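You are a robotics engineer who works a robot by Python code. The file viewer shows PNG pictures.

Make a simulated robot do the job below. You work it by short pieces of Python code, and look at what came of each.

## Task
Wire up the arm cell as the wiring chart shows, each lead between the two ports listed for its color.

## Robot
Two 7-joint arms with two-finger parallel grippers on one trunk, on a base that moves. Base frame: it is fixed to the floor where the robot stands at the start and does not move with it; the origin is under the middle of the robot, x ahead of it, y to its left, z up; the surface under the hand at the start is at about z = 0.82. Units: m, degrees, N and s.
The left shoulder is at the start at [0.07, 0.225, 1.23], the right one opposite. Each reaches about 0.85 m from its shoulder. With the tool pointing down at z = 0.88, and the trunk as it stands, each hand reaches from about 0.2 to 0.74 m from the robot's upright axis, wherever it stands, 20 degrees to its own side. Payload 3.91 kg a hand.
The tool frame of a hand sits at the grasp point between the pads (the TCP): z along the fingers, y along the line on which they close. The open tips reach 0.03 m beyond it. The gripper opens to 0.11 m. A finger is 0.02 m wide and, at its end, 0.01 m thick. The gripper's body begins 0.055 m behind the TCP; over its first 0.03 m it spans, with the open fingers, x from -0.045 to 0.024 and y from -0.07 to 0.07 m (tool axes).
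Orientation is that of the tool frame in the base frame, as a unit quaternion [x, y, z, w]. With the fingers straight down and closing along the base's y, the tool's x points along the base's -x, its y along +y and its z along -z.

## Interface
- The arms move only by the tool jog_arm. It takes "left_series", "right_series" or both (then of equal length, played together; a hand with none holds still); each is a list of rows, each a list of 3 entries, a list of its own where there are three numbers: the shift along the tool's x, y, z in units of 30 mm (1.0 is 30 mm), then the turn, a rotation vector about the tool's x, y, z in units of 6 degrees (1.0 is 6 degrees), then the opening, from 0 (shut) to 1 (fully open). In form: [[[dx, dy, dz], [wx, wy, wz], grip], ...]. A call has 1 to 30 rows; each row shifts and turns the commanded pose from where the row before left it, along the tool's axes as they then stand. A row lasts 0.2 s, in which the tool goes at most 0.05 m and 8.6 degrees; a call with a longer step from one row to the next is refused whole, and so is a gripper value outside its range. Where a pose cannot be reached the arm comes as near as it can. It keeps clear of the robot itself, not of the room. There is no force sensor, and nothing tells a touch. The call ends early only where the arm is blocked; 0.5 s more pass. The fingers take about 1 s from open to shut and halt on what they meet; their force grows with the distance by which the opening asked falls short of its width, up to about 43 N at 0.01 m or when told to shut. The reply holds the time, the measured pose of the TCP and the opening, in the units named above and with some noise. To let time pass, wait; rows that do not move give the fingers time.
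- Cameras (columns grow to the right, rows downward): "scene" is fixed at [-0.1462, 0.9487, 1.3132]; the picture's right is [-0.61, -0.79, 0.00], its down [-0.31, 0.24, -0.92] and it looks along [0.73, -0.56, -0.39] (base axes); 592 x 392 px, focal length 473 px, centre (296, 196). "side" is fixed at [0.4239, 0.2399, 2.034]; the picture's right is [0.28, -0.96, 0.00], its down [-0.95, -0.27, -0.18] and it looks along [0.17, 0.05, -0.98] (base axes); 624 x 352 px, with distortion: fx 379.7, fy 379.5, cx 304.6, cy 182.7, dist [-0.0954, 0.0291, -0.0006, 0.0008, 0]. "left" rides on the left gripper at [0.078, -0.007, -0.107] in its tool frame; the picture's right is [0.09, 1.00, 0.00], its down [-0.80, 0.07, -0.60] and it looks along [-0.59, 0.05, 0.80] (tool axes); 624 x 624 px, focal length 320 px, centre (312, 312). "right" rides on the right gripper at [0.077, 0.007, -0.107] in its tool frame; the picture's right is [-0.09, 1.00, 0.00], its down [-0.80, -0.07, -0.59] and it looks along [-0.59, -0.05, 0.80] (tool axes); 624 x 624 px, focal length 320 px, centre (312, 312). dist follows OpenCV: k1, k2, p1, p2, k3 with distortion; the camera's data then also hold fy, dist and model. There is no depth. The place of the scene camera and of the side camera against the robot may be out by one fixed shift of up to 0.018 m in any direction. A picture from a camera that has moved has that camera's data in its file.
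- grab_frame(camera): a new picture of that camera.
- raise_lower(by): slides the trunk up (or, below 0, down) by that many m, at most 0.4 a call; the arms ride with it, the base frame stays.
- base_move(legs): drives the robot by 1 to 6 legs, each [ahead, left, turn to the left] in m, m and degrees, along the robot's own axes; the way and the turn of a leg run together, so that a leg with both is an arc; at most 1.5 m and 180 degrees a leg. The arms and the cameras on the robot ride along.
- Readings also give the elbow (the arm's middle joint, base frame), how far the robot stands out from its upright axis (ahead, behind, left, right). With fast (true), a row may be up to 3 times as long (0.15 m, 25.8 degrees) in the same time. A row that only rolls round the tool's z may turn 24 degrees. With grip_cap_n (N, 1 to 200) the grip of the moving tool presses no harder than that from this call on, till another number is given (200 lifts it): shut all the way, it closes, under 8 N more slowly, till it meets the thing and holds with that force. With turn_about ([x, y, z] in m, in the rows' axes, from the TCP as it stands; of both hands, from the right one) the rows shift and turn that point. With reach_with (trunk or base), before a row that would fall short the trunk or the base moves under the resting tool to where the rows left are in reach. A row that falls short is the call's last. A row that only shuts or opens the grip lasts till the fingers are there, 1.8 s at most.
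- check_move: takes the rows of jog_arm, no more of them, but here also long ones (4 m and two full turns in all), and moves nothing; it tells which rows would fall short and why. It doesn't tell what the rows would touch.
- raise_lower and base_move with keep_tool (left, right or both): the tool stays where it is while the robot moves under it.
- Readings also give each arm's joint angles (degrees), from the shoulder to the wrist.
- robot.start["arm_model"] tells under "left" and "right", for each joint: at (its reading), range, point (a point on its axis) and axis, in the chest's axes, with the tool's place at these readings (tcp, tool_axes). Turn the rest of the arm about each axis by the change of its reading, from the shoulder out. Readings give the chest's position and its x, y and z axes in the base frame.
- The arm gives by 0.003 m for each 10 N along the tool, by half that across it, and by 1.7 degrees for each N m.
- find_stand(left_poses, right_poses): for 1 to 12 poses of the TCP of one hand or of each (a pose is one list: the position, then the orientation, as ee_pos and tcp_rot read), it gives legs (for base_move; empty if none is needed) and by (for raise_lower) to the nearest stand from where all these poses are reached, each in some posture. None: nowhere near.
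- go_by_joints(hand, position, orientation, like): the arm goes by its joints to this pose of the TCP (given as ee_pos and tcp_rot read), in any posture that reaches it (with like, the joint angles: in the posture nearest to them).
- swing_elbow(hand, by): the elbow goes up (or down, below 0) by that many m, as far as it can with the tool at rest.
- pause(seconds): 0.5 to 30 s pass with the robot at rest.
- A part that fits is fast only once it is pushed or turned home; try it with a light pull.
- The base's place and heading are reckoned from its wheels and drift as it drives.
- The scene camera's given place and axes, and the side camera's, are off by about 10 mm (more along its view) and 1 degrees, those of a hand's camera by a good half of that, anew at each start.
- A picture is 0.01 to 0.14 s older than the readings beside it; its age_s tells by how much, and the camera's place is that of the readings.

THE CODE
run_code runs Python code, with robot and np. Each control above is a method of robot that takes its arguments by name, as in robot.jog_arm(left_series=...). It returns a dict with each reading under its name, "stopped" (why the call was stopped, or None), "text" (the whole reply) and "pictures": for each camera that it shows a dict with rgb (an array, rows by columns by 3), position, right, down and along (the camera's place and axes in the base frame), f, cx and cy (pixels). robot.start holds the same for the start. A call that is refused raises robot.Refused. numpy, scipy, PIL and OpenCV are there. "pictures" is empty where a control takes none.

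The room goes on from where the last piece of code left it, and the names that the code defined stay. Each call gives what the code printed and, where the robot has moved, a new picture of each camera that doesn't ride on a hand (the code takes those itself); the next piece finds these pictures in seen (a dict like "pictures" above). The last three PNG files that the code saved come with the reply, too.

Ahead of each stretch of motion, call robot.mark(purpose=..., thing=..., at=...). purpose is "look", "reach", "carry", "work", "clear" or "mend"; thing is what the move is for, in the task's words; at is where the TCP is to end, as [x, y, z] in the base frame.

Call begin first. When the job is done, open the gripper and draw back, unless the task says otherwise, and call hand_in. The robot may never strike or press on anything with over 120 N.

Request:
begin()

```text
The code runs in /workdir/runs/start0.
clock: 0.0
left_ee_pos: [0.3862, 0.3083, 1.1364]
left_tcp_rot: [0.0, 1.0, -0.001, -0.001]
left_width: 0.1101
left_joint angles: [-9.5, 130.8, 25.7, 121.6, -75.7, 39.7, 139.8]
left_elbow: [0.1195, 0.4434, 1.4254]
right_ee_pos: [0.3719, -0.0434, 1.0749]
right_tcp_rot: [-0.001, 1.0, -0.001, 0.0]
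right_width: 0.11
right_joint angles: [133.9, 20.9, -113.0, 119.8, -64.2, 32.3, -172.0]
right_elbow: [0.2802, -0.3136, 1.4215]
trunk travel left (down, up): [-0.725, 0.215]
robot x, y, heading: [-0.0007, -0.0016, -0.1]
stands out: [0.439, 0.265, 0.529, 0.382]
chest position: [0.0041, 0.0018, 1.231]
chest axes: [[1.0, 0.0, -0.0033], [0.0, 1.0, -0.0011], [0.0033, 0.0011, 1.0]]
at 0 s; pictures: scene, side
```

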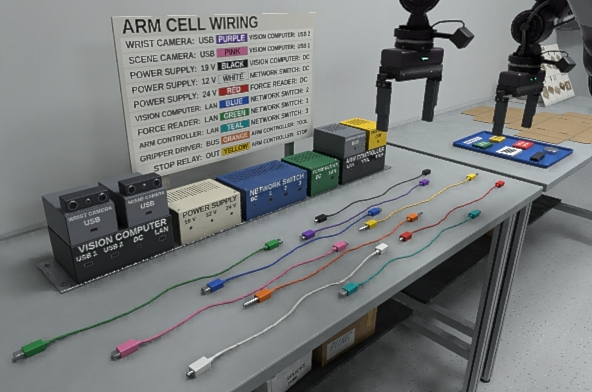

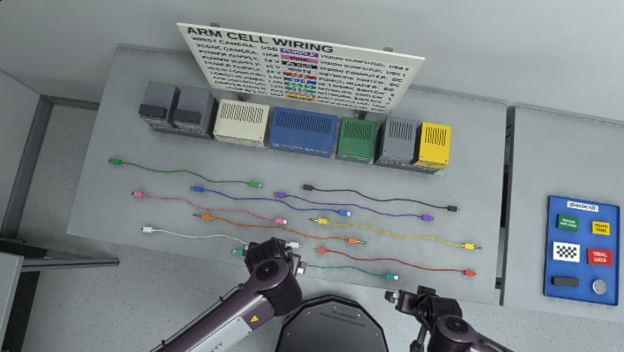

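```python
from PIL import Image
import cv2, json
print({k:(v if k not in('pictures','arm_model','text') else '...') for k,v in robot.start.items()})
print(robot.start['arm_model'])
P={}
for c in ['scene','side','left','right']:
    r=robot.grab_frame(camera=c)
    p=r['pictures'][c]
    P[c]=p
    print(c,{k:v for k,v in p.items() if k!='rgb'})
    Image.fromarray(p['rgb']).save(f'{c}0.png')
im=Image.fromarray(P['scene']['rgb']).resize((592*3,392*3),Image.LANCZOS); im.save('scene_big.png')
Image.fromarray(P['left']['rgb']).save('l.png');Image.fromarray(P['right']['rgb']).save('r.png')
```

```text
{'stopped': None, 'text': '...', 'clock': 0.0, 'left_ee_pos': [0.3862, 0.3083, 1.1364], 'left_tcp_rot': [0.0, 1.0, -0.001, -0.001], 'left_width': 0.1101, 'left_joint angles': [-9.5, 130.8, 25.7, 121.6, -75.7, 39.7, 139.8], 'left_elbow': [0.1195, 0.4434, 1.4254], 'right_ee_pos': [0.3719, -0.0434, 1.0749], 'right_tcp_rot': [-0.001, 1.0, -0.001, 0.0], 'right_width': 0.11, 'right_joint angles': [133.9, 20.9, -113.0, 119.8, -64.2, 32.3, -172.0], 'right_elbow': [0.2802, -0.3136, 1.4215], 'trunk travel left (down, up)': [-0.725, 0.215], 'robot x, y, heading': [-0.0007, -0.0016, -0.1], 'stands out': [0.439, 0.265, 0.529, 0.382], 'chest position': [0.0041, 0.0018, 1.231], 'chest axes': [[1.0, 0.0, -0.0033], [0.0, 1.0, -0.0011], [0.0033, 0.0011, 1.0]], 'pictures': '...', 'arm_model': '...'}
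{'left': {'at': [-9.48, 130.8, 25.65, 121.61, -75.66, 39.72, 139.78], 'range': [[-66.0, 170.0], [-23.0, 147.0], [-147.0, 147.0], [2.0, 144.0], [-84.0, 84.0], [-115.0, 115.0], [-172.0, 172.0]], 'point': [[0.066, 0.1536, 0.0006], [0.066, 0.2236, 0.0007], [0.0755, 0.2917, 0.0588], [0.1165, 0.4449, 0.1979], [0.3412, 0.2731, 0.1574], [0.3781, 0.3041, 0.0999], [0.3784, 0.3042, 0.0449]], 'axis': [[0.0, -1.0, -0.0011], [0.9869, 0.0002, -0.1615], [-0.1055, -0.7563, -0.6456], [0.317, 0.5898, -0.7427], [-0.5839, -0.4958, -0.6429], [-0.6456, 0.7637, -0.0026], [-0.0055, -0.0013, 1.0]], 'slides': [False, False, False, False, False, False, False], 'tcp': [0.3792, 0.3044, -0.0901], 'tool_axes': [[-1.0, 0.0001, -0.0055], [0.0001, 1.0, 0.0013], [0.0055, 0.0013, -1.0]]}, 'right': {'at': [133.92, 20.93, -112.99, 119.78, -64.18, 32.26, -172.04], 'range': [[-66.0, 170.0], [-23.0, 147.0], [-147.0, 147.0], [2.0, 144.0], [-84.0, 84.0], [-115.0, 115.0], [-172.0, 172.0]], 'point': [[0.066, -0.1564, 0.0002], [0.066, -0.2264, 0.0002], [0.1264, -0.2586, 0.0586], [0.2774, -0.3165, 0.194], [0.3247, -0.0508, 0.1003], [0.3647, -0.0452, 0.0371], [0.3651, -0.0451, -0.0179]], 'axis': [[0.0, -1.0, -0.0011], [0.6959, 0.0008, -0.7181], [0.6707, -0.3579, 0.6496], [-0.5405, 0.3639, 0.7586], [0.8344, 0.1165, 0.5387], [-0.1386, 0.9904, 0.0004], [0.0057, 0.0012, -1.0]], 'slides': [False, False, False, False, False, False, False], 'tcp': [0.3658, -0.045, -0.1529], 'tool_axes': [[-1.0, 0.0, -0.0057], [-0.0001, 1.0, 0.0012], [0.0057, 0.0012, -1.0]]}}
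scene {'position': array([-0.1462,  0.9487,  1.3132]), 'right': array([-0.6083, -0.7937,  0.    ]), 'down': array([-0.3103,  0.2378, -0.9204]), 'along': array([ 0.7305, -0.5599, -0.391 ]), 'f': 472.6, 'cx': 296.0, 'cy': 196.0, 'age_s': 0.06}
side {'position': array([0.4239, 0.2399, 2.034 ]), 'right': array([ 0.275 , -0.9615,  0.    ]), 'down': array([-0.9454, -0.2704, -0.1819]), 'along': array([ 0.1749,  0.05  , -0.9833]), 'f': 379.7, 'cx': 304.6, 'cy': 182.7, 'fy': 379.5, 'dist': array([-0.0954,  0.0291, -0.0006,  0.0008,  0.    ]), 'model': 'radial', 'age_s': 0.083}
left {'position': array([0.3099, 0.2993, 1.2438]), 'right': array([-0.0886,  0.996 , -0.002 ]), 'down': array([0.8022, 0.0724, 0.5927]), 'along': array([ 0.5906,  0.0509, -0.8054]), 'f': 320.2, 'cx': 312.0, 'cy': 312.0, 'age_s': 0.039}
right {'position': array([ 0.2951, -0.036 ,  1.1822]), 'right': array([ 8.750e-02,  9.961e-01, -8.000e-04]), 'down': array([ 0.8014, -0.0699,  0.5941]), 'along': array([ 0.5917, -0.0526, -0.8044]), 'f': 320.2, 'cx': 312.0, 'cy': 312.0, 'age_s': 0.033}
at 0 s; pictures: scene_big.png, l.png, r.png
```

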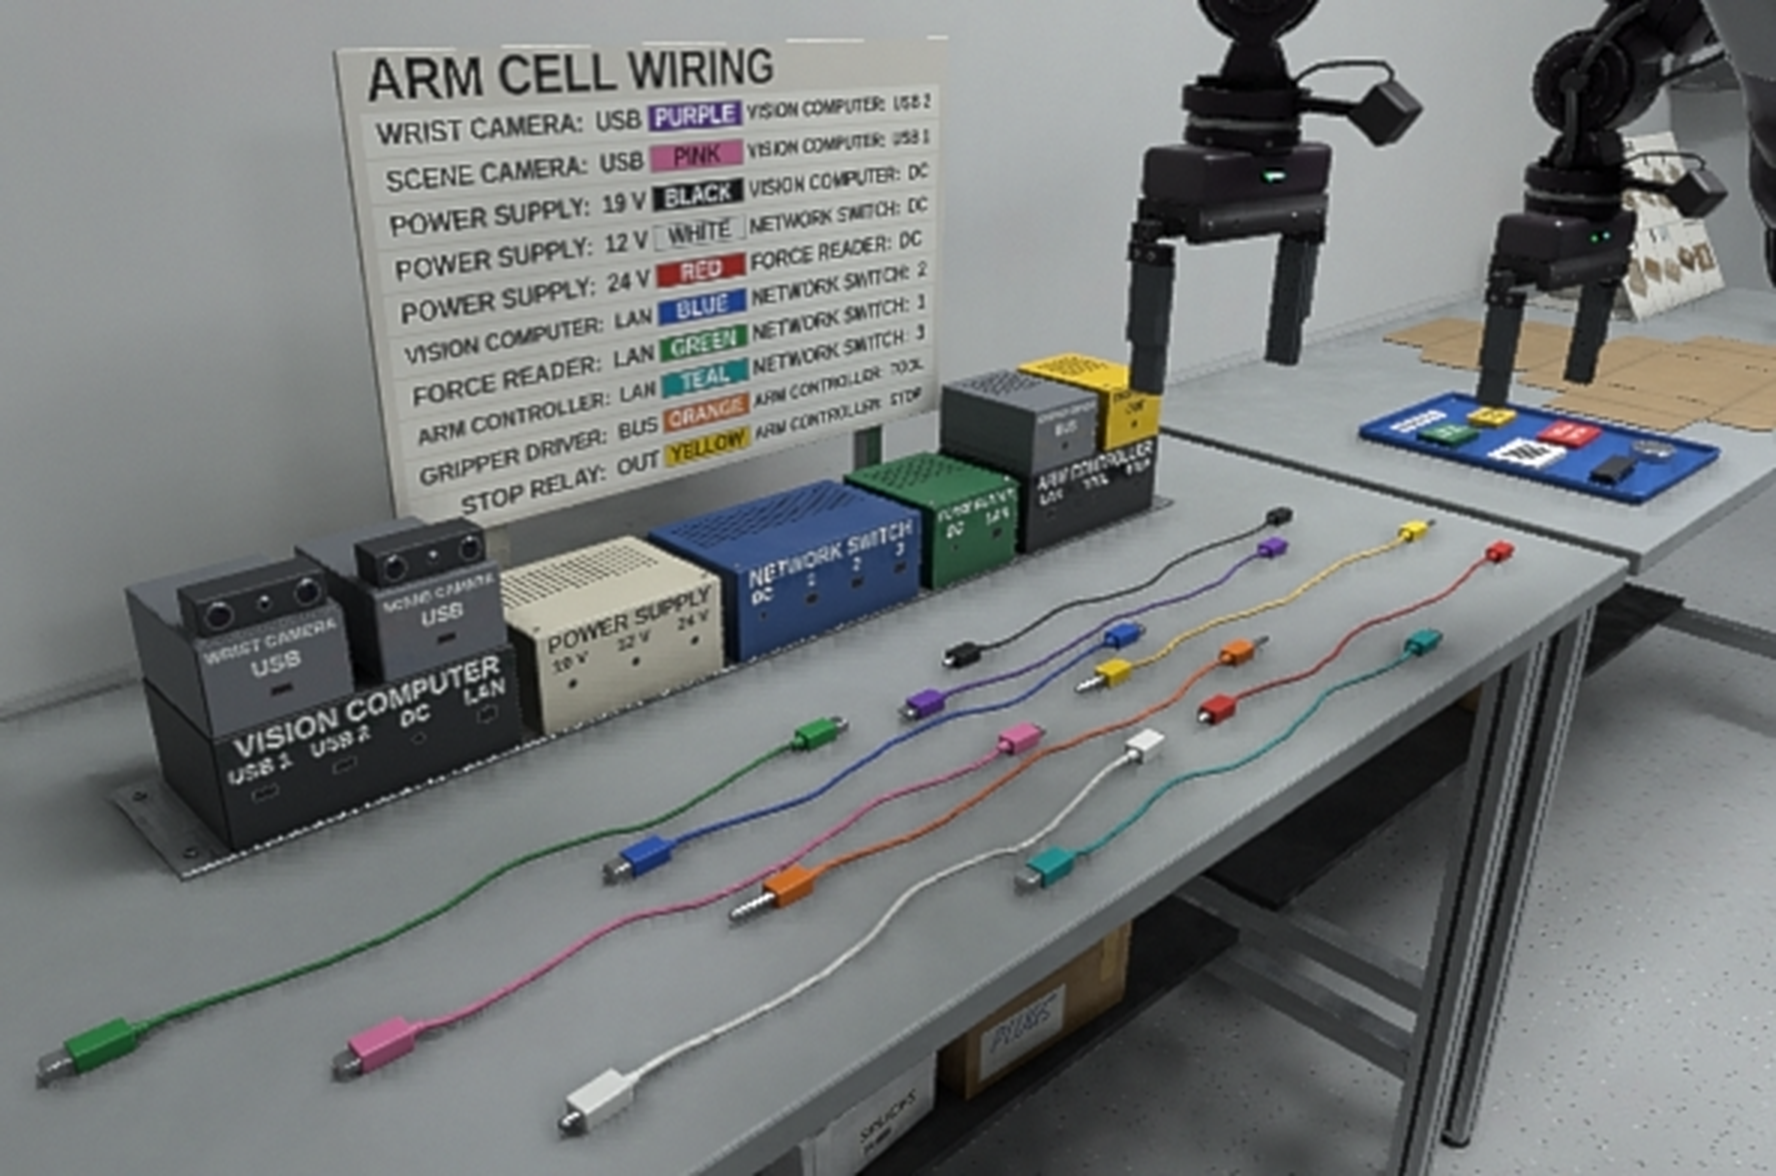

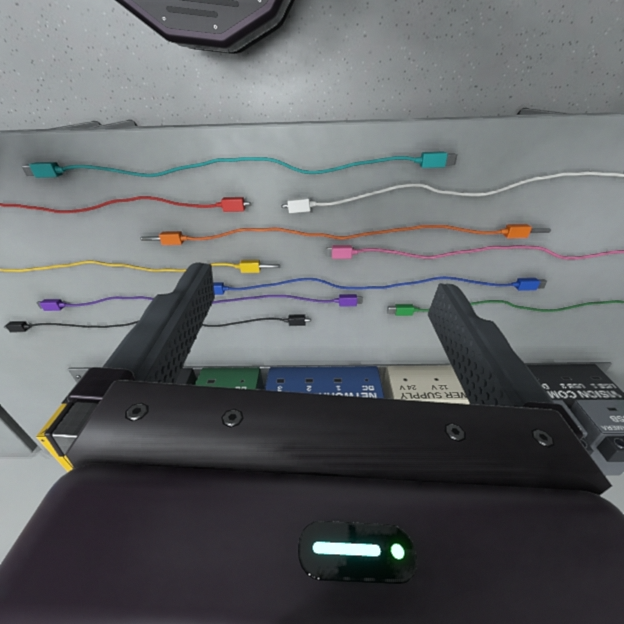

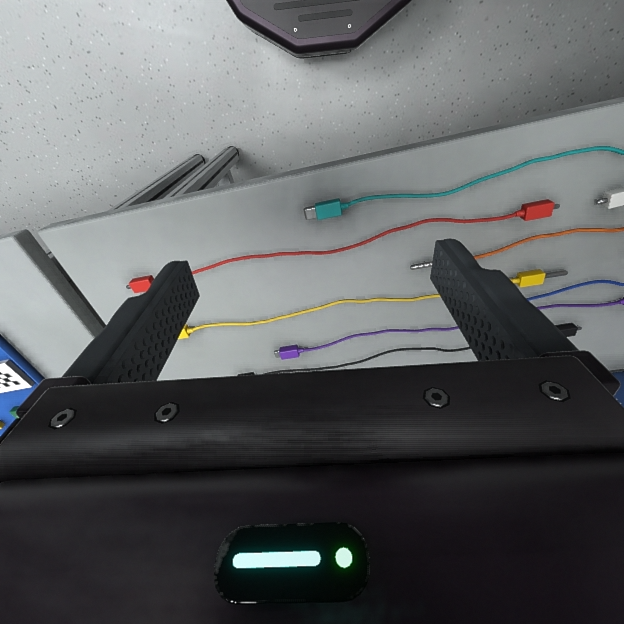

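```python
def grab(c,n=1):
    acc=None
    for i in range(n):
        r=robot.grab_frame(camera=c); p=r['pictures'][c]
        acc=p['rgb'].astype(float) if acc is None else acc+p['rgb']
    p=dict(p); p['rgb']=np.clip(acc/n+.5,0,255).astype(np.uint8); p['avg']=acc/n; p['read']={k:v for k,v in r.items() if k not in('pictures','text')}
    return p
def crop(p,x0,y0,x1,y1,s,name,gain=1.0,gamma=1.0):
    a=p['avg'] if 'avg' in p else p['rgb'].astype(float)
    a=a[y0:y1,x0:x1]
    a=255*(np.clip(a*gain,0,255)/255)**gamma
    a=cv2.resize(a,None,fx=s,fy=s,interpolation=cv2.INTER_CUBIC)
    Image.fromarray(np.clip(a,0,255).astype(np.uint8)).save(name)
S0=grab('scene',8);D0=grab('side',8);L0=grab('left',4);R0=grab('right',4)
crop(S0,100,0,330,185,6,'a.png')
crop(S0,30,140,260,300,7,'b.png',gamma=0.7)
crop(S0,220,105,400,235,8,'c.png',gamma=0.7)
```

```text
at 0 s; pictures: a.png, b.png, c.png
```

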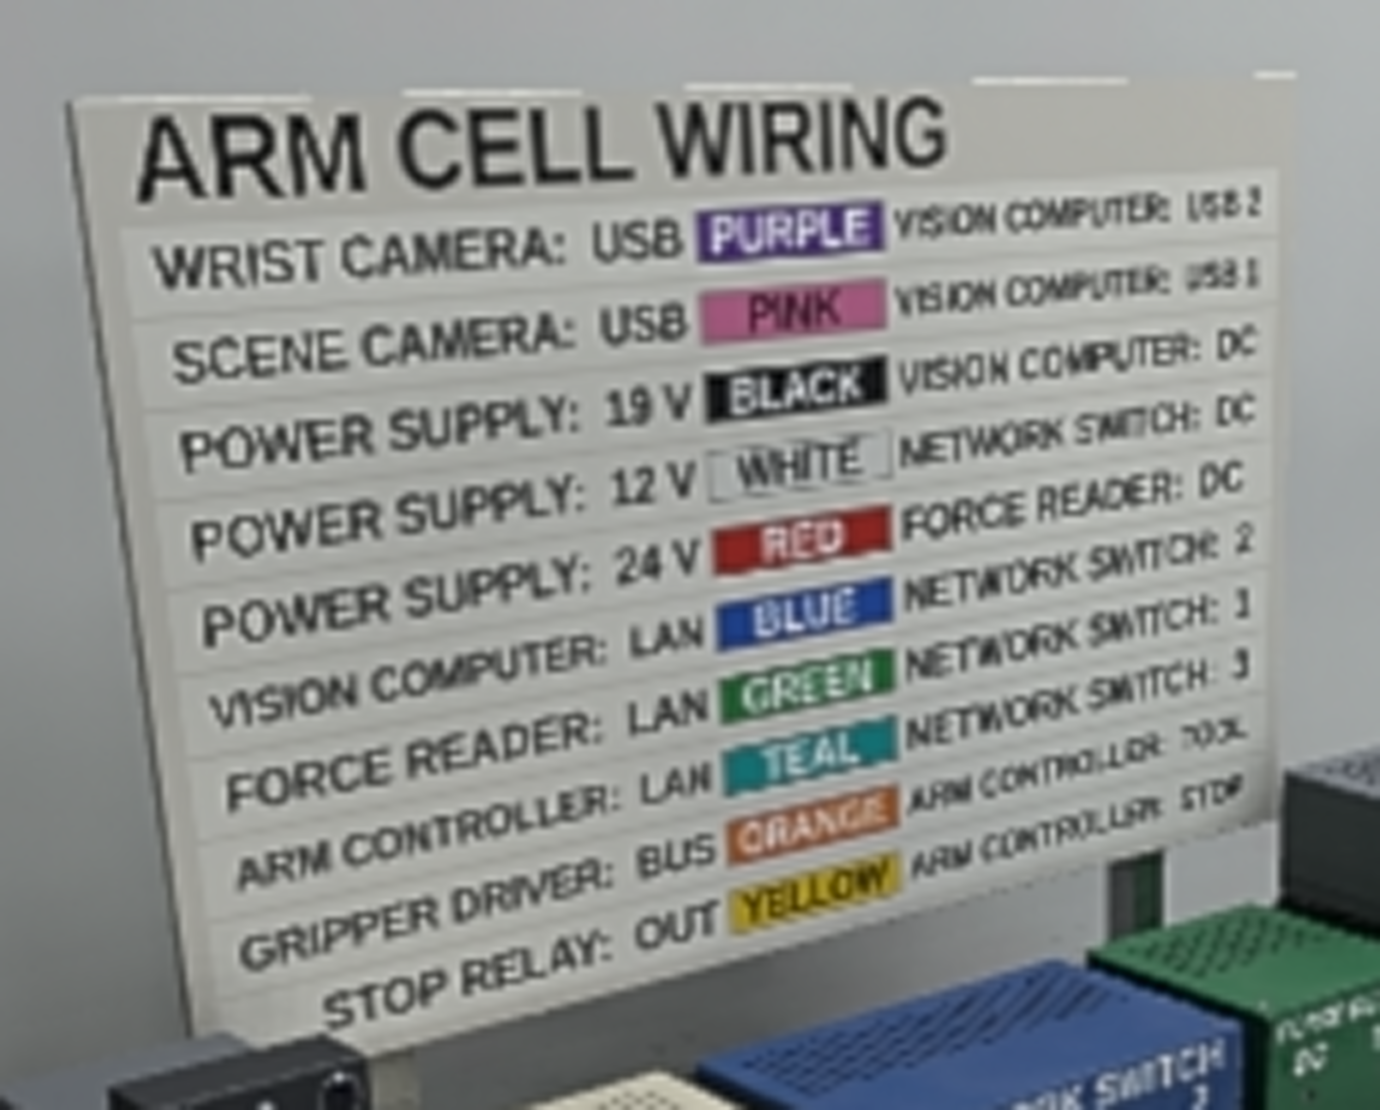

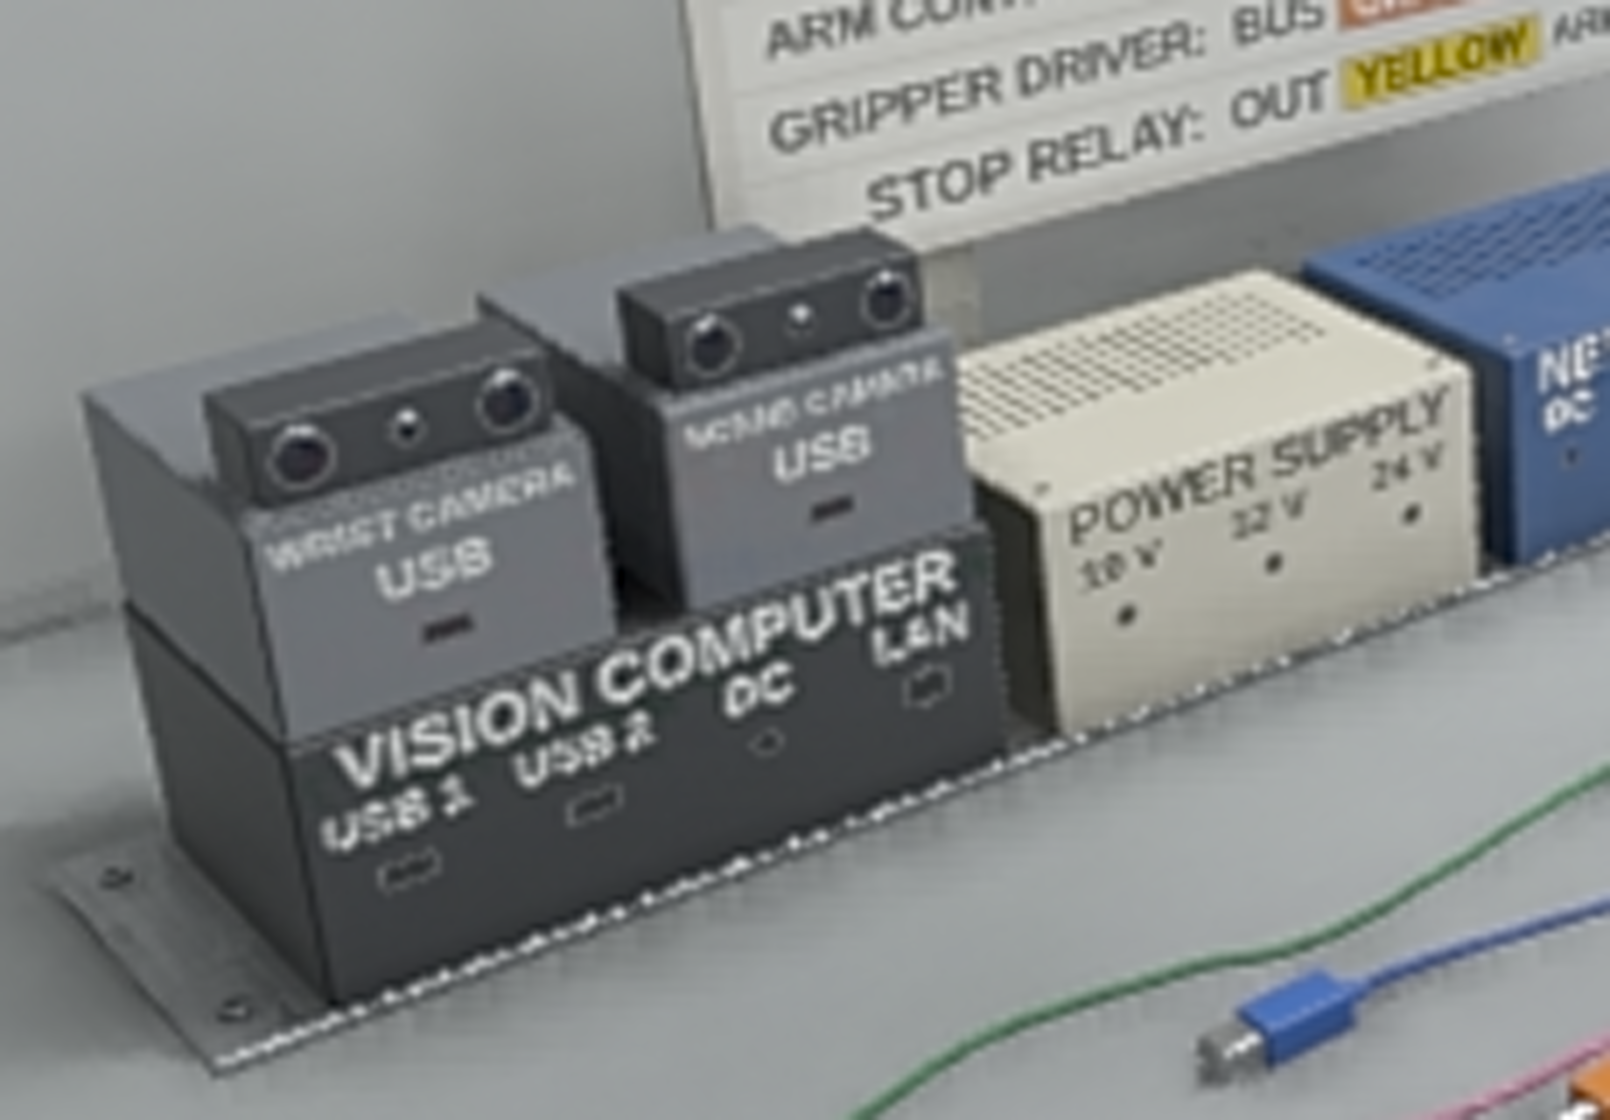

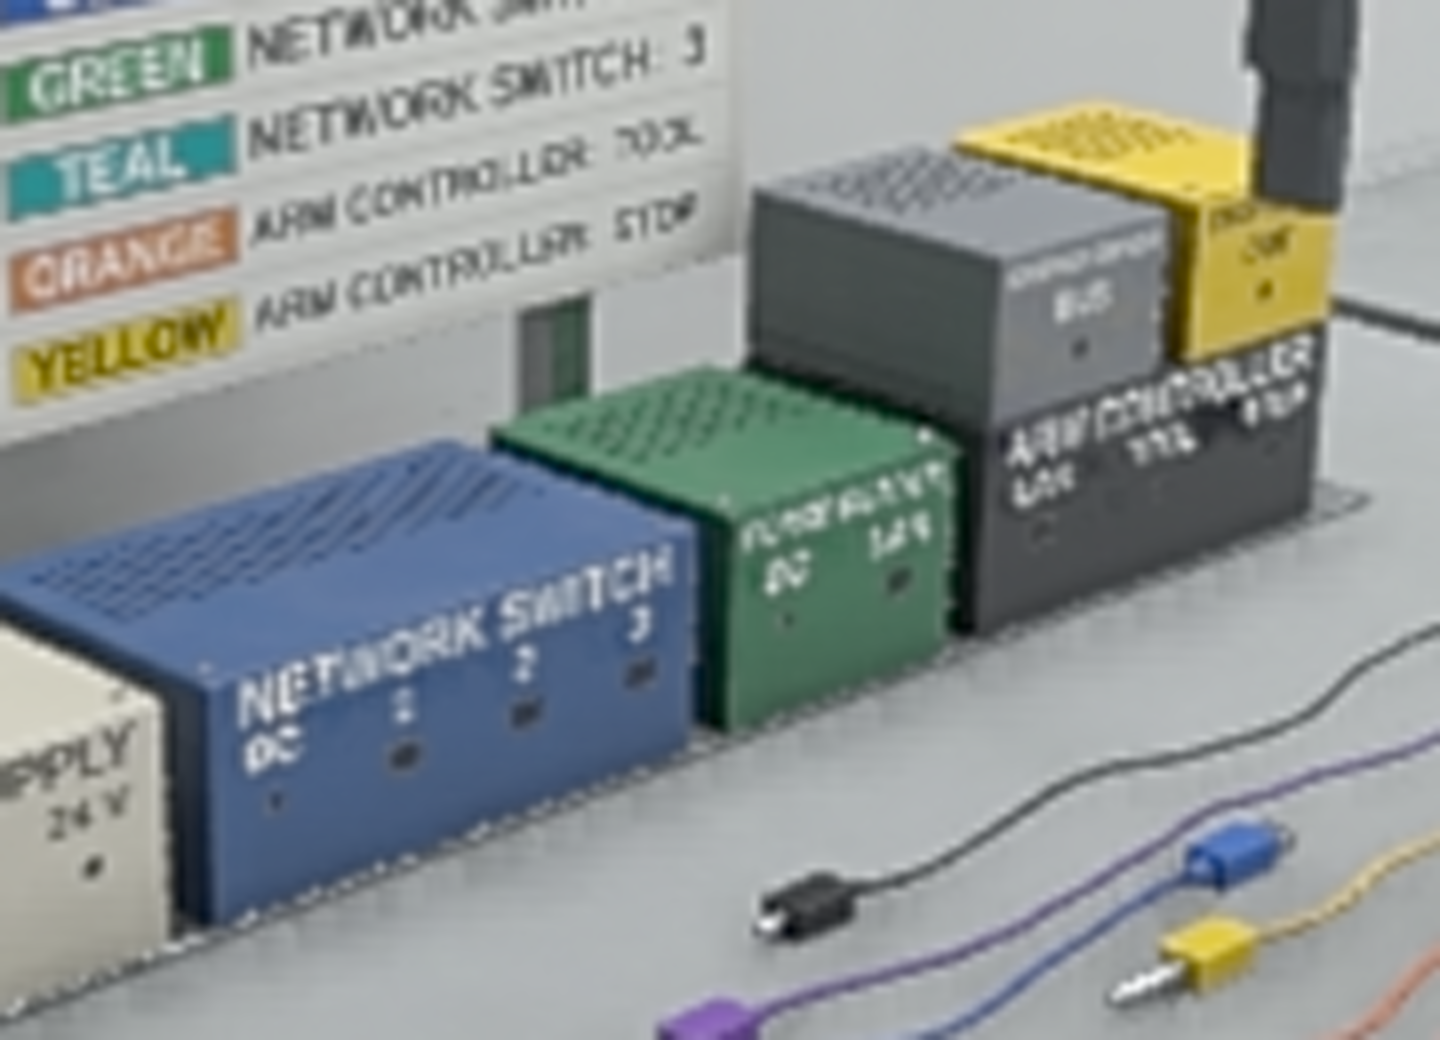

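```python
crop(D0,90,10,500,300,4,'a.png')
crop(L0,0,130,312,350,5,'b.png')
crop(L0,312,130,624,400,5,'c.png')
```

```text
at 0 s; pictures: a.png, b.png, c.png
```

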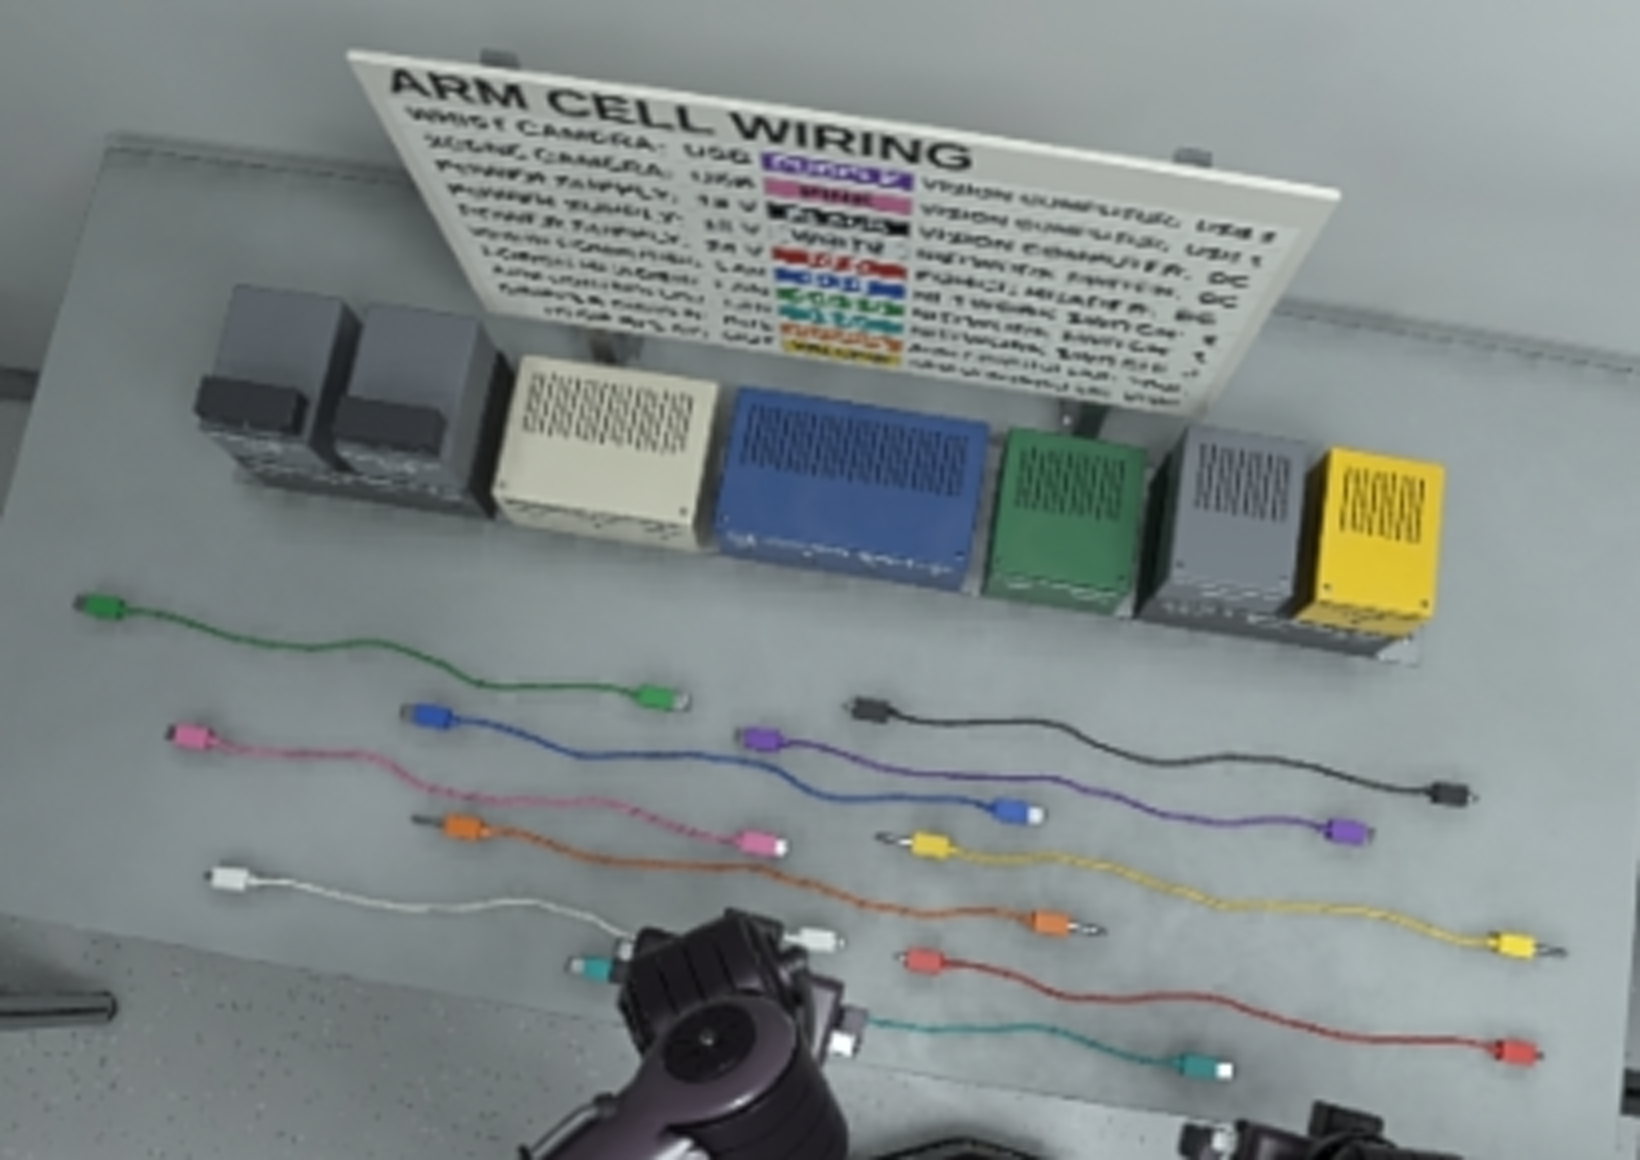

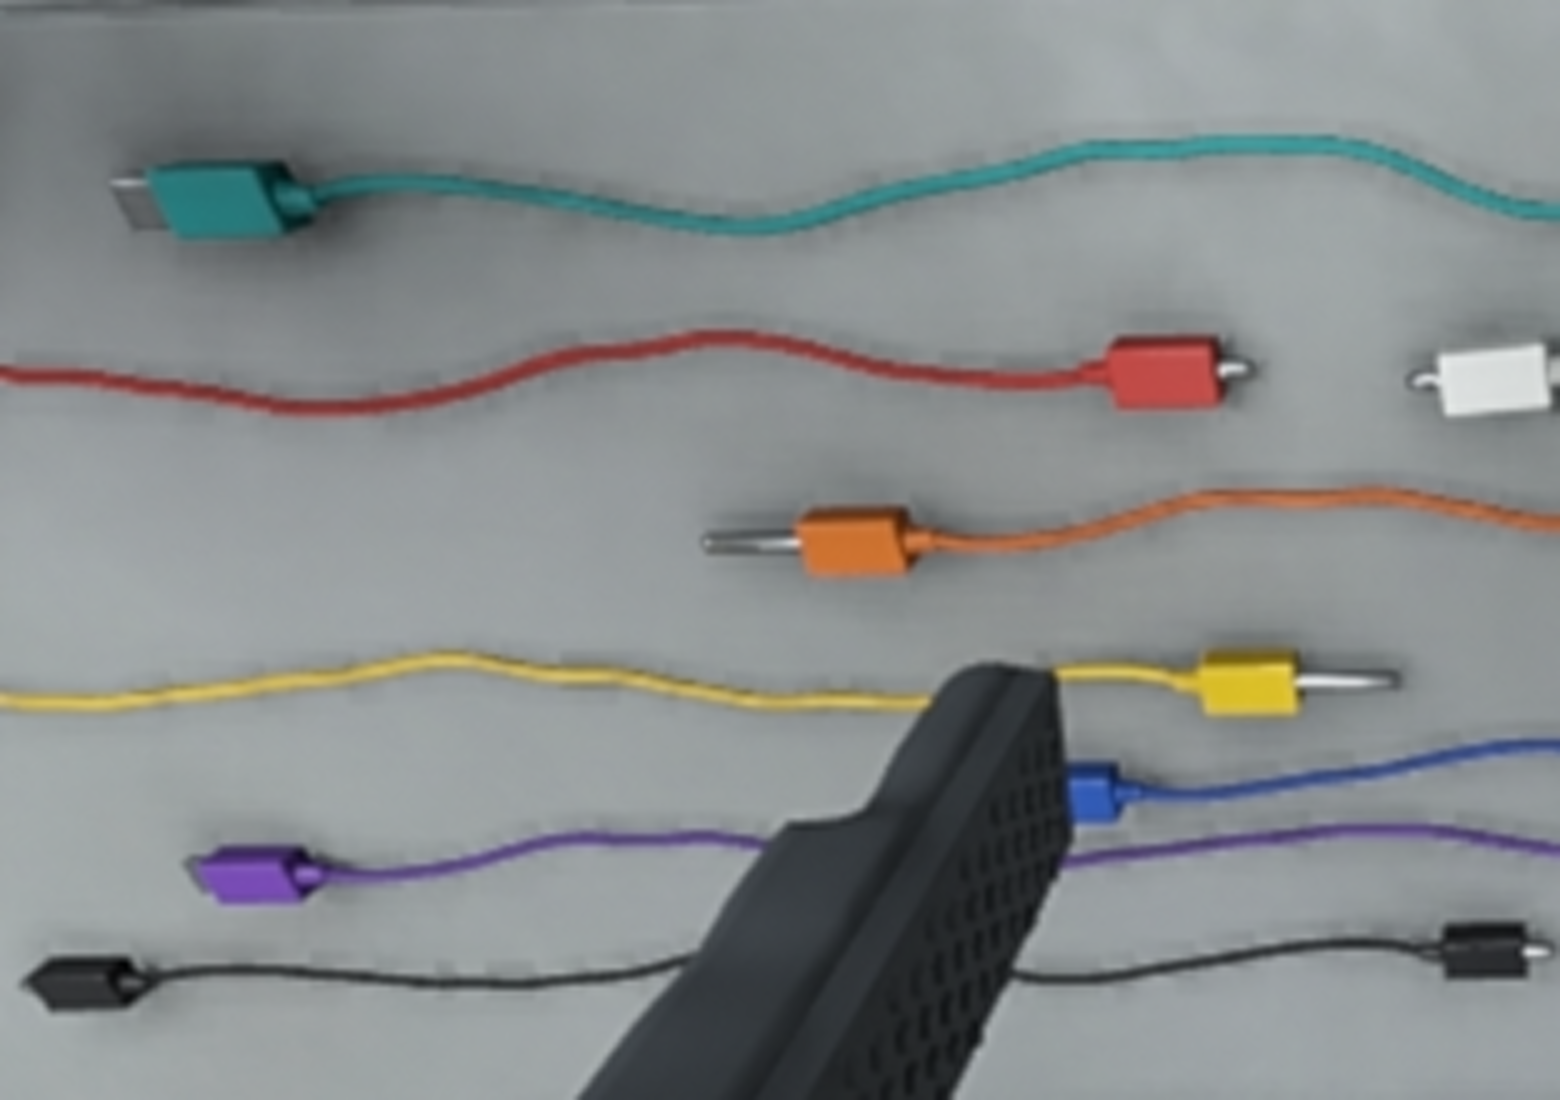

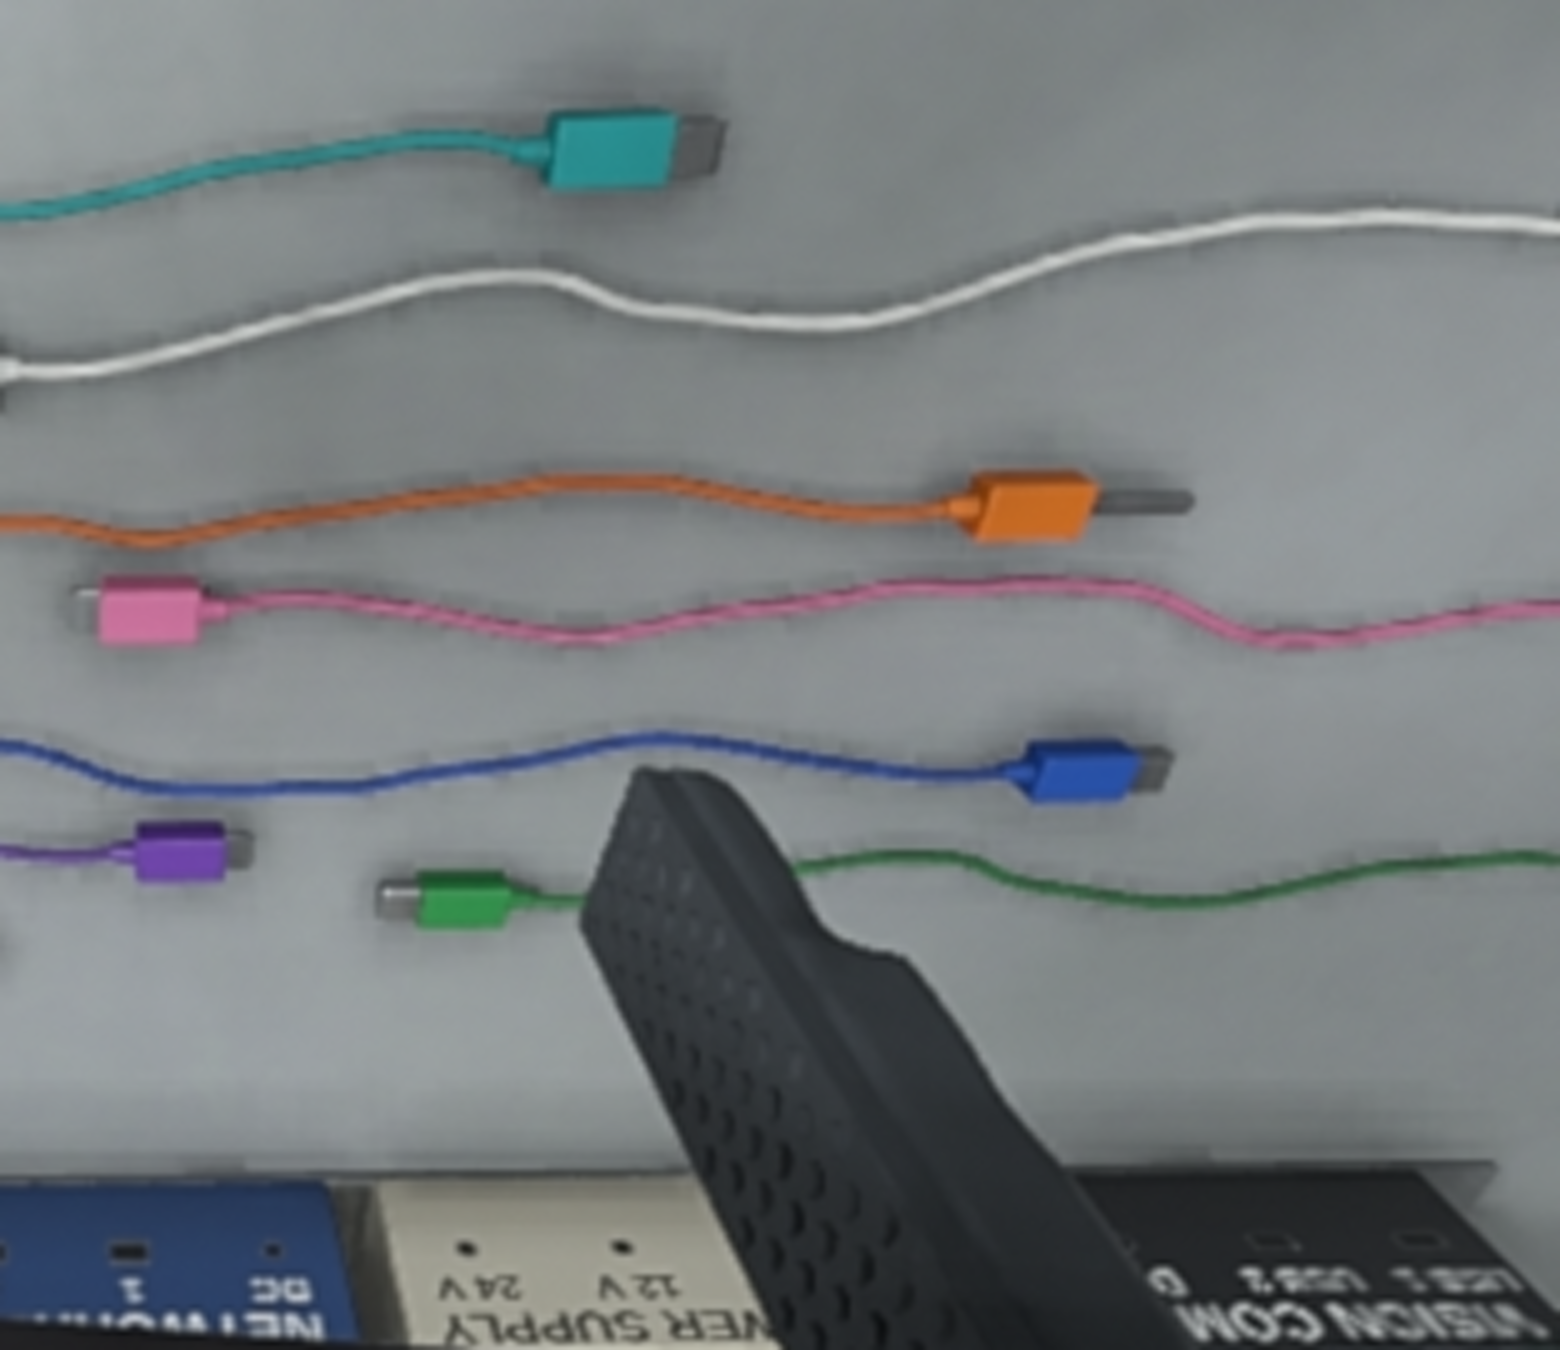

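```python
from scipy.spatial.transform import Rotation as Rot
from scipy.optimize import least_squares
np.set_printoptions(precision=4,suppress=True,linewidth=160)
def camR(p):
    M=np.array([p['right'],p['down'],p['along']],float).T
    u,s,vt=np.linalg.svd(M); return u@vt
def proj(p,X,R=None,pos=None):
    R=camR(p) if R is None else R; pos=p['position'] if pos is None else pos
    c=(np.asarray(X,float)-pos)@R
    x=c[...,0]/c[...,2];y=c[...,1]/c[...,2]
    if 'dist' in p:
        k1,k2,p1,p2,k3=p['dist'];r2=x*x+y*y;rad=1+k1*r2+k2*r2*r2+k3*r2**3
        x,y=x*rad+2*p1*x*y+p2*(r2+2*x*x),y*rad+p1*(r2+2*y*y)+2*p2*x*y
    return np.stack([p['f']*x+p['cx'],p.get('fy',p['f'])*y+p['cy']],-1)
def ray(p,uv,R=None):
    R=camR(p) if R is None else R
    uv=np.asarray(uv,float)
    if 'dist' in p:
        K=np.array([[p['f'],0,p['cx']],[0,p['fy'],p['cy']],[0,0,1]])
        xy=cv2.undistortPoints(uv.reshape(-1,1,2),K,np.array(p['dist'])).reshape(uv.shape)
    else: xy=(uv-[p['cx'],p['cy']])/p['f']
    d=np.concatenate([xy,np.ones(xy.shape[:-1]+(1,))],-1)@R.T
    return d/np.linalg.norm(d,axis=-1,keepdims=True)
def onz(p,uv,z):
    d=ray(p,uv);return p['position']+d*((z-p['position'][2])/d[...,2])[...,None]
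def tri(obs):
    A=np.zeros((3,3));b=np.zeros(3)
    for p,uv in obs:
        d=ray(p,uv);M=np.eye(3)-np.outer(d,d);A+=M;b+=M@p['position']
    X=np.linalg.solve(A,b);return X,[np.round(proj(p,X)-uv,1).tolist() for p,uv in obs]
# coordinates: continuous (pixel edge = integer)
sc=lambda x,y:np.array([x/3,y/3]); sd=lambda x,y:np.array([90+x/4,10+y/4])
lb=lambda x,y:np.array([x/5,130+y/5]); lc=lambda x,y:np.array([312+x/5,130+y/5])
pl={
'greenL':dict(S=sc(101,1045),D=sd(104,607)),
'greenR':dict(S=sc(815,734),D=sd(655,698),L=lc(463,899)),
'blueL':dict(S=sc(645,855),D=sd(432,716),L=lc(1083,771)),
'blueR':dict(S=sc(1123,634),D=sd(1012,811)),
'pinkL':dict(S=sc(381,1044),D=sd(193,737)),
'pinkR':dict(S=sc(1019,739),D=sd(757,843),L=lc(150,610)),
'orangeL':dict(S=sc(789,886),D=sd(462,826),L=lc(1033,506)),
'orangeR':dict(S=sc(1237,653),D=sd(1049,922),L=lb(855,541)),
'whiteL':dict(S=sc(600,1097),D=sd(230,878)),
'whiteR':dict(S=sc(1145,745),D=sd(818,939),L=lb(1495,380)),
'tealL':dict(S=sc(1052,866),L=lc(612,150)),
'tealR':dict(S=sc(1422,642),D=sd(1200,1067),L=lb(222,200),R=np.array([328,210])),
'redL':dict(S=sc(1219,709),D=sd(924,961),L=lb(1165,373),R=np.array([537.5,210.5])),
'redR':dict(S=sc(1498,551),D=sd(1515,1052),R=np.array([141,285])),
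'yellowL':dict(S=sc(1112,673),D=sd(931,845),L=lb(1249,683),R=np.array([530,279])),
'yellowR':dict(S=sc(1412,532),D=sd(1514,945)),
'purpleL':dict(S=sc(925,702),D=sd(762,740),L=lc(180,852)),
'purpleR':dict(S=sc(1271,547),D=sd(1347,831),L=lb(256,875),R=np.array([289.5,352.5])),
'blackL':dict(S=sc(963,655),D=sd(871,711),L=lb(1486,950)),
'blackR':dict(S=sc(1278,517),D=sd(1449,794),L=lb(83,983)),
}
C0=dict(S=S0,D=D0,L=L0,R=R0)
for k,o in pl.items():
    print(k,*tri([(C0[c],uv) for c,uv in o.items()]))
sb=lambda x,y:np.array([30+x/7,140+y/7]); scc=lambda x,y:np.array([220+x/8,105+y/8])
po={'usb1':dict(S=sb(409,869),L=lc(1419,1239)),'usb2':dict(S=sb(595,805),L=lc(1273,1241)),
'12':dict(S=sb(1273,563),L=lc(622,1247)),'24':dict(S=sb(1411,514),L=lc(466,1248)),'nsdc':dict(S=sb(1570,457),L=lc(273,1251)),'ns1':dict(S=scc(404,756),L=lc(129,1252))}
for k,o in po.items():
    print(k,*tri([(C0[c],uv) for c,uv in o.items()]))
crop(L0,180,350,420,410,7,'a.png')
```

```text
greenL [0.5316 0.921  0.8339] [[-2.0, -0.5], [0.7, 0.6]]
greenR [0.5846 0.4604 0.8355] [[-2.8, -2.6], [-1.4, 0.2], [-4.7, -4.2]]
blueL [0.5207 0.6282 0.838 ] [[-2.9, -3.5], [-1.1, 0.2], [-4.7, -4.7]]
blueR [0.5769 0.1547 0.8236] [[-1.1, -0.1], [0.4, 0.7]]
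pinkL [0.4503 0.8103 0.8318] [[-1.5, -0.4], [0.5, 0.5]]
pinkR [0.497  0.3491 0.8312] [[-3.4, -2.1], [-1.4, -0.1], [-5.7, -5.4]]
orangeL [0.4438 0.5769 0.8363] [[-3.5, -3.5], [-1.0, 0.1], [-4.9, -5.8]]
orangeR [0.5025 0.1091 0.8218] [[-3.3, -0.3], [-1.2, -0.6], [-7.3, -5.1]]
whiteL [0.3511 0.7412 0.8321] [[-1.6, -0.4], [0.4, 0.6]]
whiteR [0.4391 0.2834 0.828 ] [[-3.5, -1.4], [-1.9, -0.6], [-7.6, -6.4]]
tealL [0.3677 0.4429 0.8339] [[-5.0, -2.5], [-2.8, -8.4]]
tealR [ 0.425  -0.0326  0.8179] [[-2.3, 0.4], [-2.0, -0.7], [-8.6, -7.7], [-3.0, 4.5]]
redL [0.4429 0.2004 0.8277] [[-3.2, -1.2], [-2.6, 0.0], [-6.8, -7.9], [-4.4, 4.9]]
redR [ 0.5016 -0.2842  0.8144] [[-0.0, 0.1], [0.3, 0.4], [1.0, 0.5]]
yellowL [0.5318 0.2197 0.8286] [[-2.8, -1.4], [-2.7, 0.1], [-5.9, -5.9], [-3.2, 3.2]]
yellowR [ 0.5843 -0.2653  0.8137] [[-0.5, -0.0], [0.2, 0.4]]
purpleL [0.576  0.3691 0.8343] [[-2.9, -2.1], [-1.7, 0.1], [-5.5, -4.2]]
purpleR [ 0.6381 -0.104   0.8196] [[-2.7, -0.1], [-1.5, -0.6], [-6.6, -3.8], [-1.6, 0.8]]
blackL [0.6235 0.2928 0.8313] [[-2.8, -1.7], [-1.9, -0.1], [-5.9, -4.0]]
blackR [ 0.6917 -0.1825  0.8175] [[-2.6, -0.2], [-0.6, -0.6], [-6.3, -3.6]]
usb1 [0.6651 0.8003 0.8749] [[-2.1, -3.3], [-2.1, -4.1]]
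usb2 [0.6695 0.7519 0.8751] [[-2.2, -3.4], [-2.1, -4.4]]
12 [0.6924 0.5388 0.8744] [[-2.0, -2.9], [-1.6, -4.5]]
24 [0.6977 0.4873 0.8743] [[-2.0, -2.8], [-1.5, -4.5]]
nsdc [0.7049 0.4233 0.8741] [[-2.1, -2.7], [-1.4, -4.6]]
ns1 [0.7092 0.3753 0.8745] [[-2.1, -2.7], [-1.3, -4.7]]
at 0 s; pictures: a.png
```

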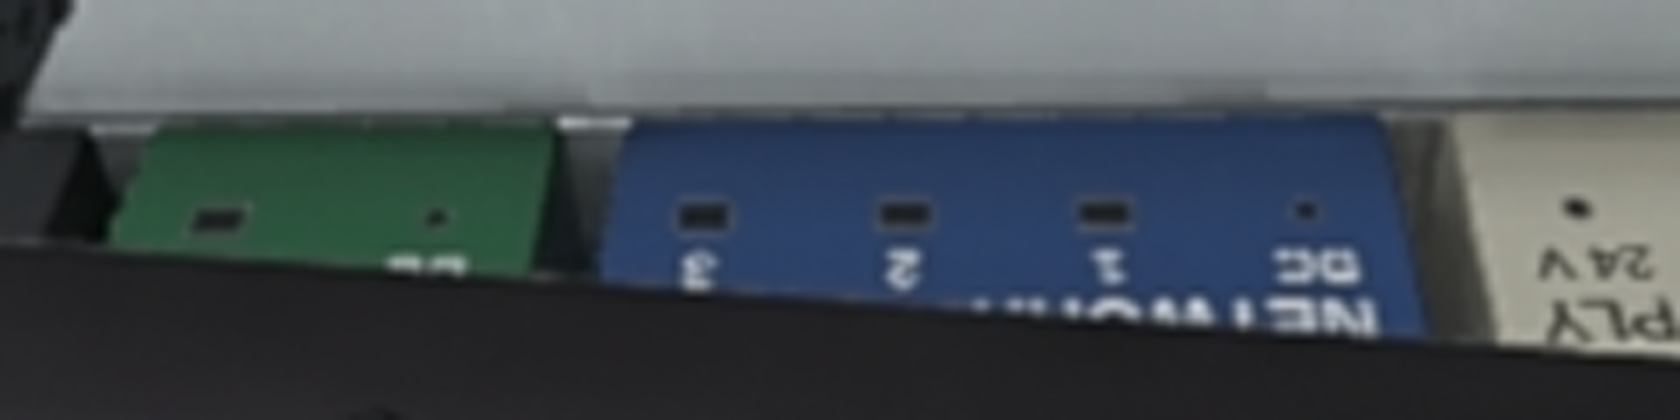

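```python
import time, os
print(os.cpu_count())
la=lambda x,y:np.array([180+x/7,350+y/7])
po.update({'ns2':dict(S=scc(527,713),L=la(904,214)),'ns3':dict(S=scc(641,673),L=la(703,217)),'frdc':dict(S=scc(789,619),L=la(436,217)),'frlan':dict(S=scc(899,580),L=la(219,220)),
 'vcdc':dict(S=sb(767,742)),'vclan':dict(S=sb(927,686)),'19':dict(S=sb(1126,614)),'aclan':dict(S=scc(1043,530)),'tool':dict(S=scc(1160,491)),'stop':dict(S=scc(1272,452))})
pu={'wrist':dict(S=sb(447,629)),'scene':dict(S=sb(832,509)),'bus':dict(S=scc(1079,348)),'out':dict(S=scc(1264,291))}
cams=['S','D','L','R']
pk=list(pl);qk=list(po);uk=list(pu)
def UV(a): return np.array([np.cos(a),np.sin(a),0]),np.array([-np.sin(a),np.cos(a),0])
def unpack(x):
    cc={c:(Rot.from_rotvec(x[6*i:6*i+3]).as_matrix()@camR(C0[c]),C0[c]['position']+x[6*i+3:6*i+6]) for i,c in enumerate(cams)}
    zp,zq,zu,a,uf=x[24:29];U,V=UV(a);i=29;X={}
    for k in pk: X[k]=np.array([x[i],x[i+1],zp]);i+=2
    for k in qk: X[k]=U*uf+V*x[i]+[0,0,zq];i+=1
    for k in uk: X[k]=U*uf+V*x[i]+[0,0,zu];i+=1
    return cc,X
def res(x):
    cc,X=unpack(x);r=[]
    for k,o in {**pl,**po,**pu}.items():
        for c,uv in o.items(): r+=list((proj(C0[c],X[k],*cc[c])-uv)/0.4)
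    for i,c in enumerate(cams):
        s=1 if c in'SD' else .55
        r+=list(x[6*i:6*i+3]/np.radians(.7*s))+list(x[6*i+3:6*i+6]/(0.012 if s==1 else 0.003))
    return np.array(r)
x0=np.r_[np.zeros(24),.828,.872,.94,.1,.74]
for k in pk: x0=np.r_[x0,onz(S0,pl[k]['S'],.828)[:2]]
x0=np.r_[x0,np.full(len(qk)+len(uk),.4)]
s=least_squares(res,x0,loss='soft_l1');cc,X0=unpack(s.x)
print(np.sqrt(np.mean(s.fun**2)),s.x[24:29]);print(np.c_[np.degrees(s.x[:24].reshape(4,6)[:,:3]),s.x[:24].reshape(4,6)[:,3:]])
cov=np.linalg.inv(s.jac.T@s.jac);print(np.sqrt(np.diag(cov))[24:29])
a0=s.x[27];uf0=s.x[28];U,V=UV(a0)
for k,v in X0.items(): print(k,v,'u,v',round(v@U,4),round(v@V,4))
ba0=s.x.copy();cc0=cc
```

```text
2
0.5208029294939905 [0.8319 0.8659 0.9293 0.1144 0.7581]
[[-0.6836  0.5185 -0.0936  0.0037  0.0192  0.0072]
 [-0.0618  0.0454 -0.2902 -0.0019  0.0095 -0.0016]
 [-0.5642  0.3355 -0.0094 -0.0069 -0.0036  0.0029]
 [ 0.139  -0.2498 -0.022   0.0057  0.0013 -0.0039]]
[0.0064 0.0061 0.0056 0.0046 0.0088]
greenL [0.533  0.9311 0.8319] u,v 0.6358 0.8642
greenR [0.585  0.4638 0.8319] u,v 0.6342 0.394
blueL [0.5211 0.6347 0.8319] u,v 0.5902 0.5711
blueR [0.5744 0.1639 0.8319] u,v 0.5893 0.0972
pinkL [0.4515 0.8202 0.8319] u,v 0.5422 0.7633
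pinkR [0.4953 0.3509 0.8319] u,v 0.5321 0.292
orangeL [0.4431 0.582  0.8319] u,v 0.5066 0.5276
orangeR [0.4968 0.1133 0.8319] u,v 0.5065 0.0558
whiteL [0.3532 0.7502 0.8319] u,v 0.4366 0.705
whiteR [0.4363 0.2858 0.8319] u,v 0.4661 0.2342
tealL [0.3672 0.4423 0.8319] u,v 0.4153 0.3975
tealR [ 0.4212 -0.027   0.8319] u,v 0.4154 -0.0749
redL [0.4421 0.201  0.8319] u,v 0.4622 0.1492
redR [ 0.4961 -0.2687  0.8319] u,v 0.4622 -0.3235
yellowL [0.5308 0.2203 0.8319] u,v 0.5525 0.1583
yellowR [ 0.5774 -0.2488  0.8319] u,v 0.5452 -0.3131
purpleL [0.5758 0.3715 0.8319] u,v 0.6144 0.3033
purpleR [ 0.6299 -0.0971  0.8319] u,v 0.6147 -0.1684
blackL [0.6218 0.295  0.8319] u,v 0.6515 0.222
blackR [ 0.6814 -0.1729  0.8319] u,v 0.6572 -0.2496
usb1 [0.67   0.8093 0.8659] u,v 0.7581 0.7275
usb2 [0.6757 0.7604 0.8659] u,v 0.7581 0.6783
12 [0.7008 0.5421 0.8659] u,v 0.7581 0.4585
24 [0.7069 0.489  0.8659] u,v 0.7581 0.4051
nsdc [0.7144 0.4231 0.8659] u,v 0.7581 0.3387
ns1 [0.7201 0.3734 0.8659] u,v 0.7581 0.2887
ns2 [0.7258 0.3238 0.8659] u,v 0.7581 0.2388
ns3 [0.7316 0.2741 0.8659] u,v 0.7581 0.1888
frdc [0.7392 0.2074 0.8659] u,v 0.7581 0.1216
frlan [0.7455 0.1531 0.8659] u,v 0.7581 0.067
vcdc [0.6814 0.7105 0.8659] u,v 0.7581 0.6281
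vclan [0.687  0.6614 0.8659] u,v 0.7581 0.5787
19 [0.6947 0.5951 0.8659] u,v 0.7581 0.5119
aclan [0.7543 0.0762 0.8659] u,v 0.7581 -0.0104
tool [0.7618 0.0108 0.8659] u,v 0.7581 -0.0762
stop [ 0.7695 -0.056   0.8659] u,v 0.7581 -0.1435
wrist [0.6722 0.7901 0.9293] u,v 0.7581 0.7082
scene [0.6845 0.6837 0.9293] u,v 0.7581 0.6011
bus [0.7559 0.0624 0.9293] u,v 0.7581 -0.0243
out [ 0.768  -0.0432  0.9293] u,v 0.7581 -0.1307
at 0 s; pictures: none, as the robot has not moved
```

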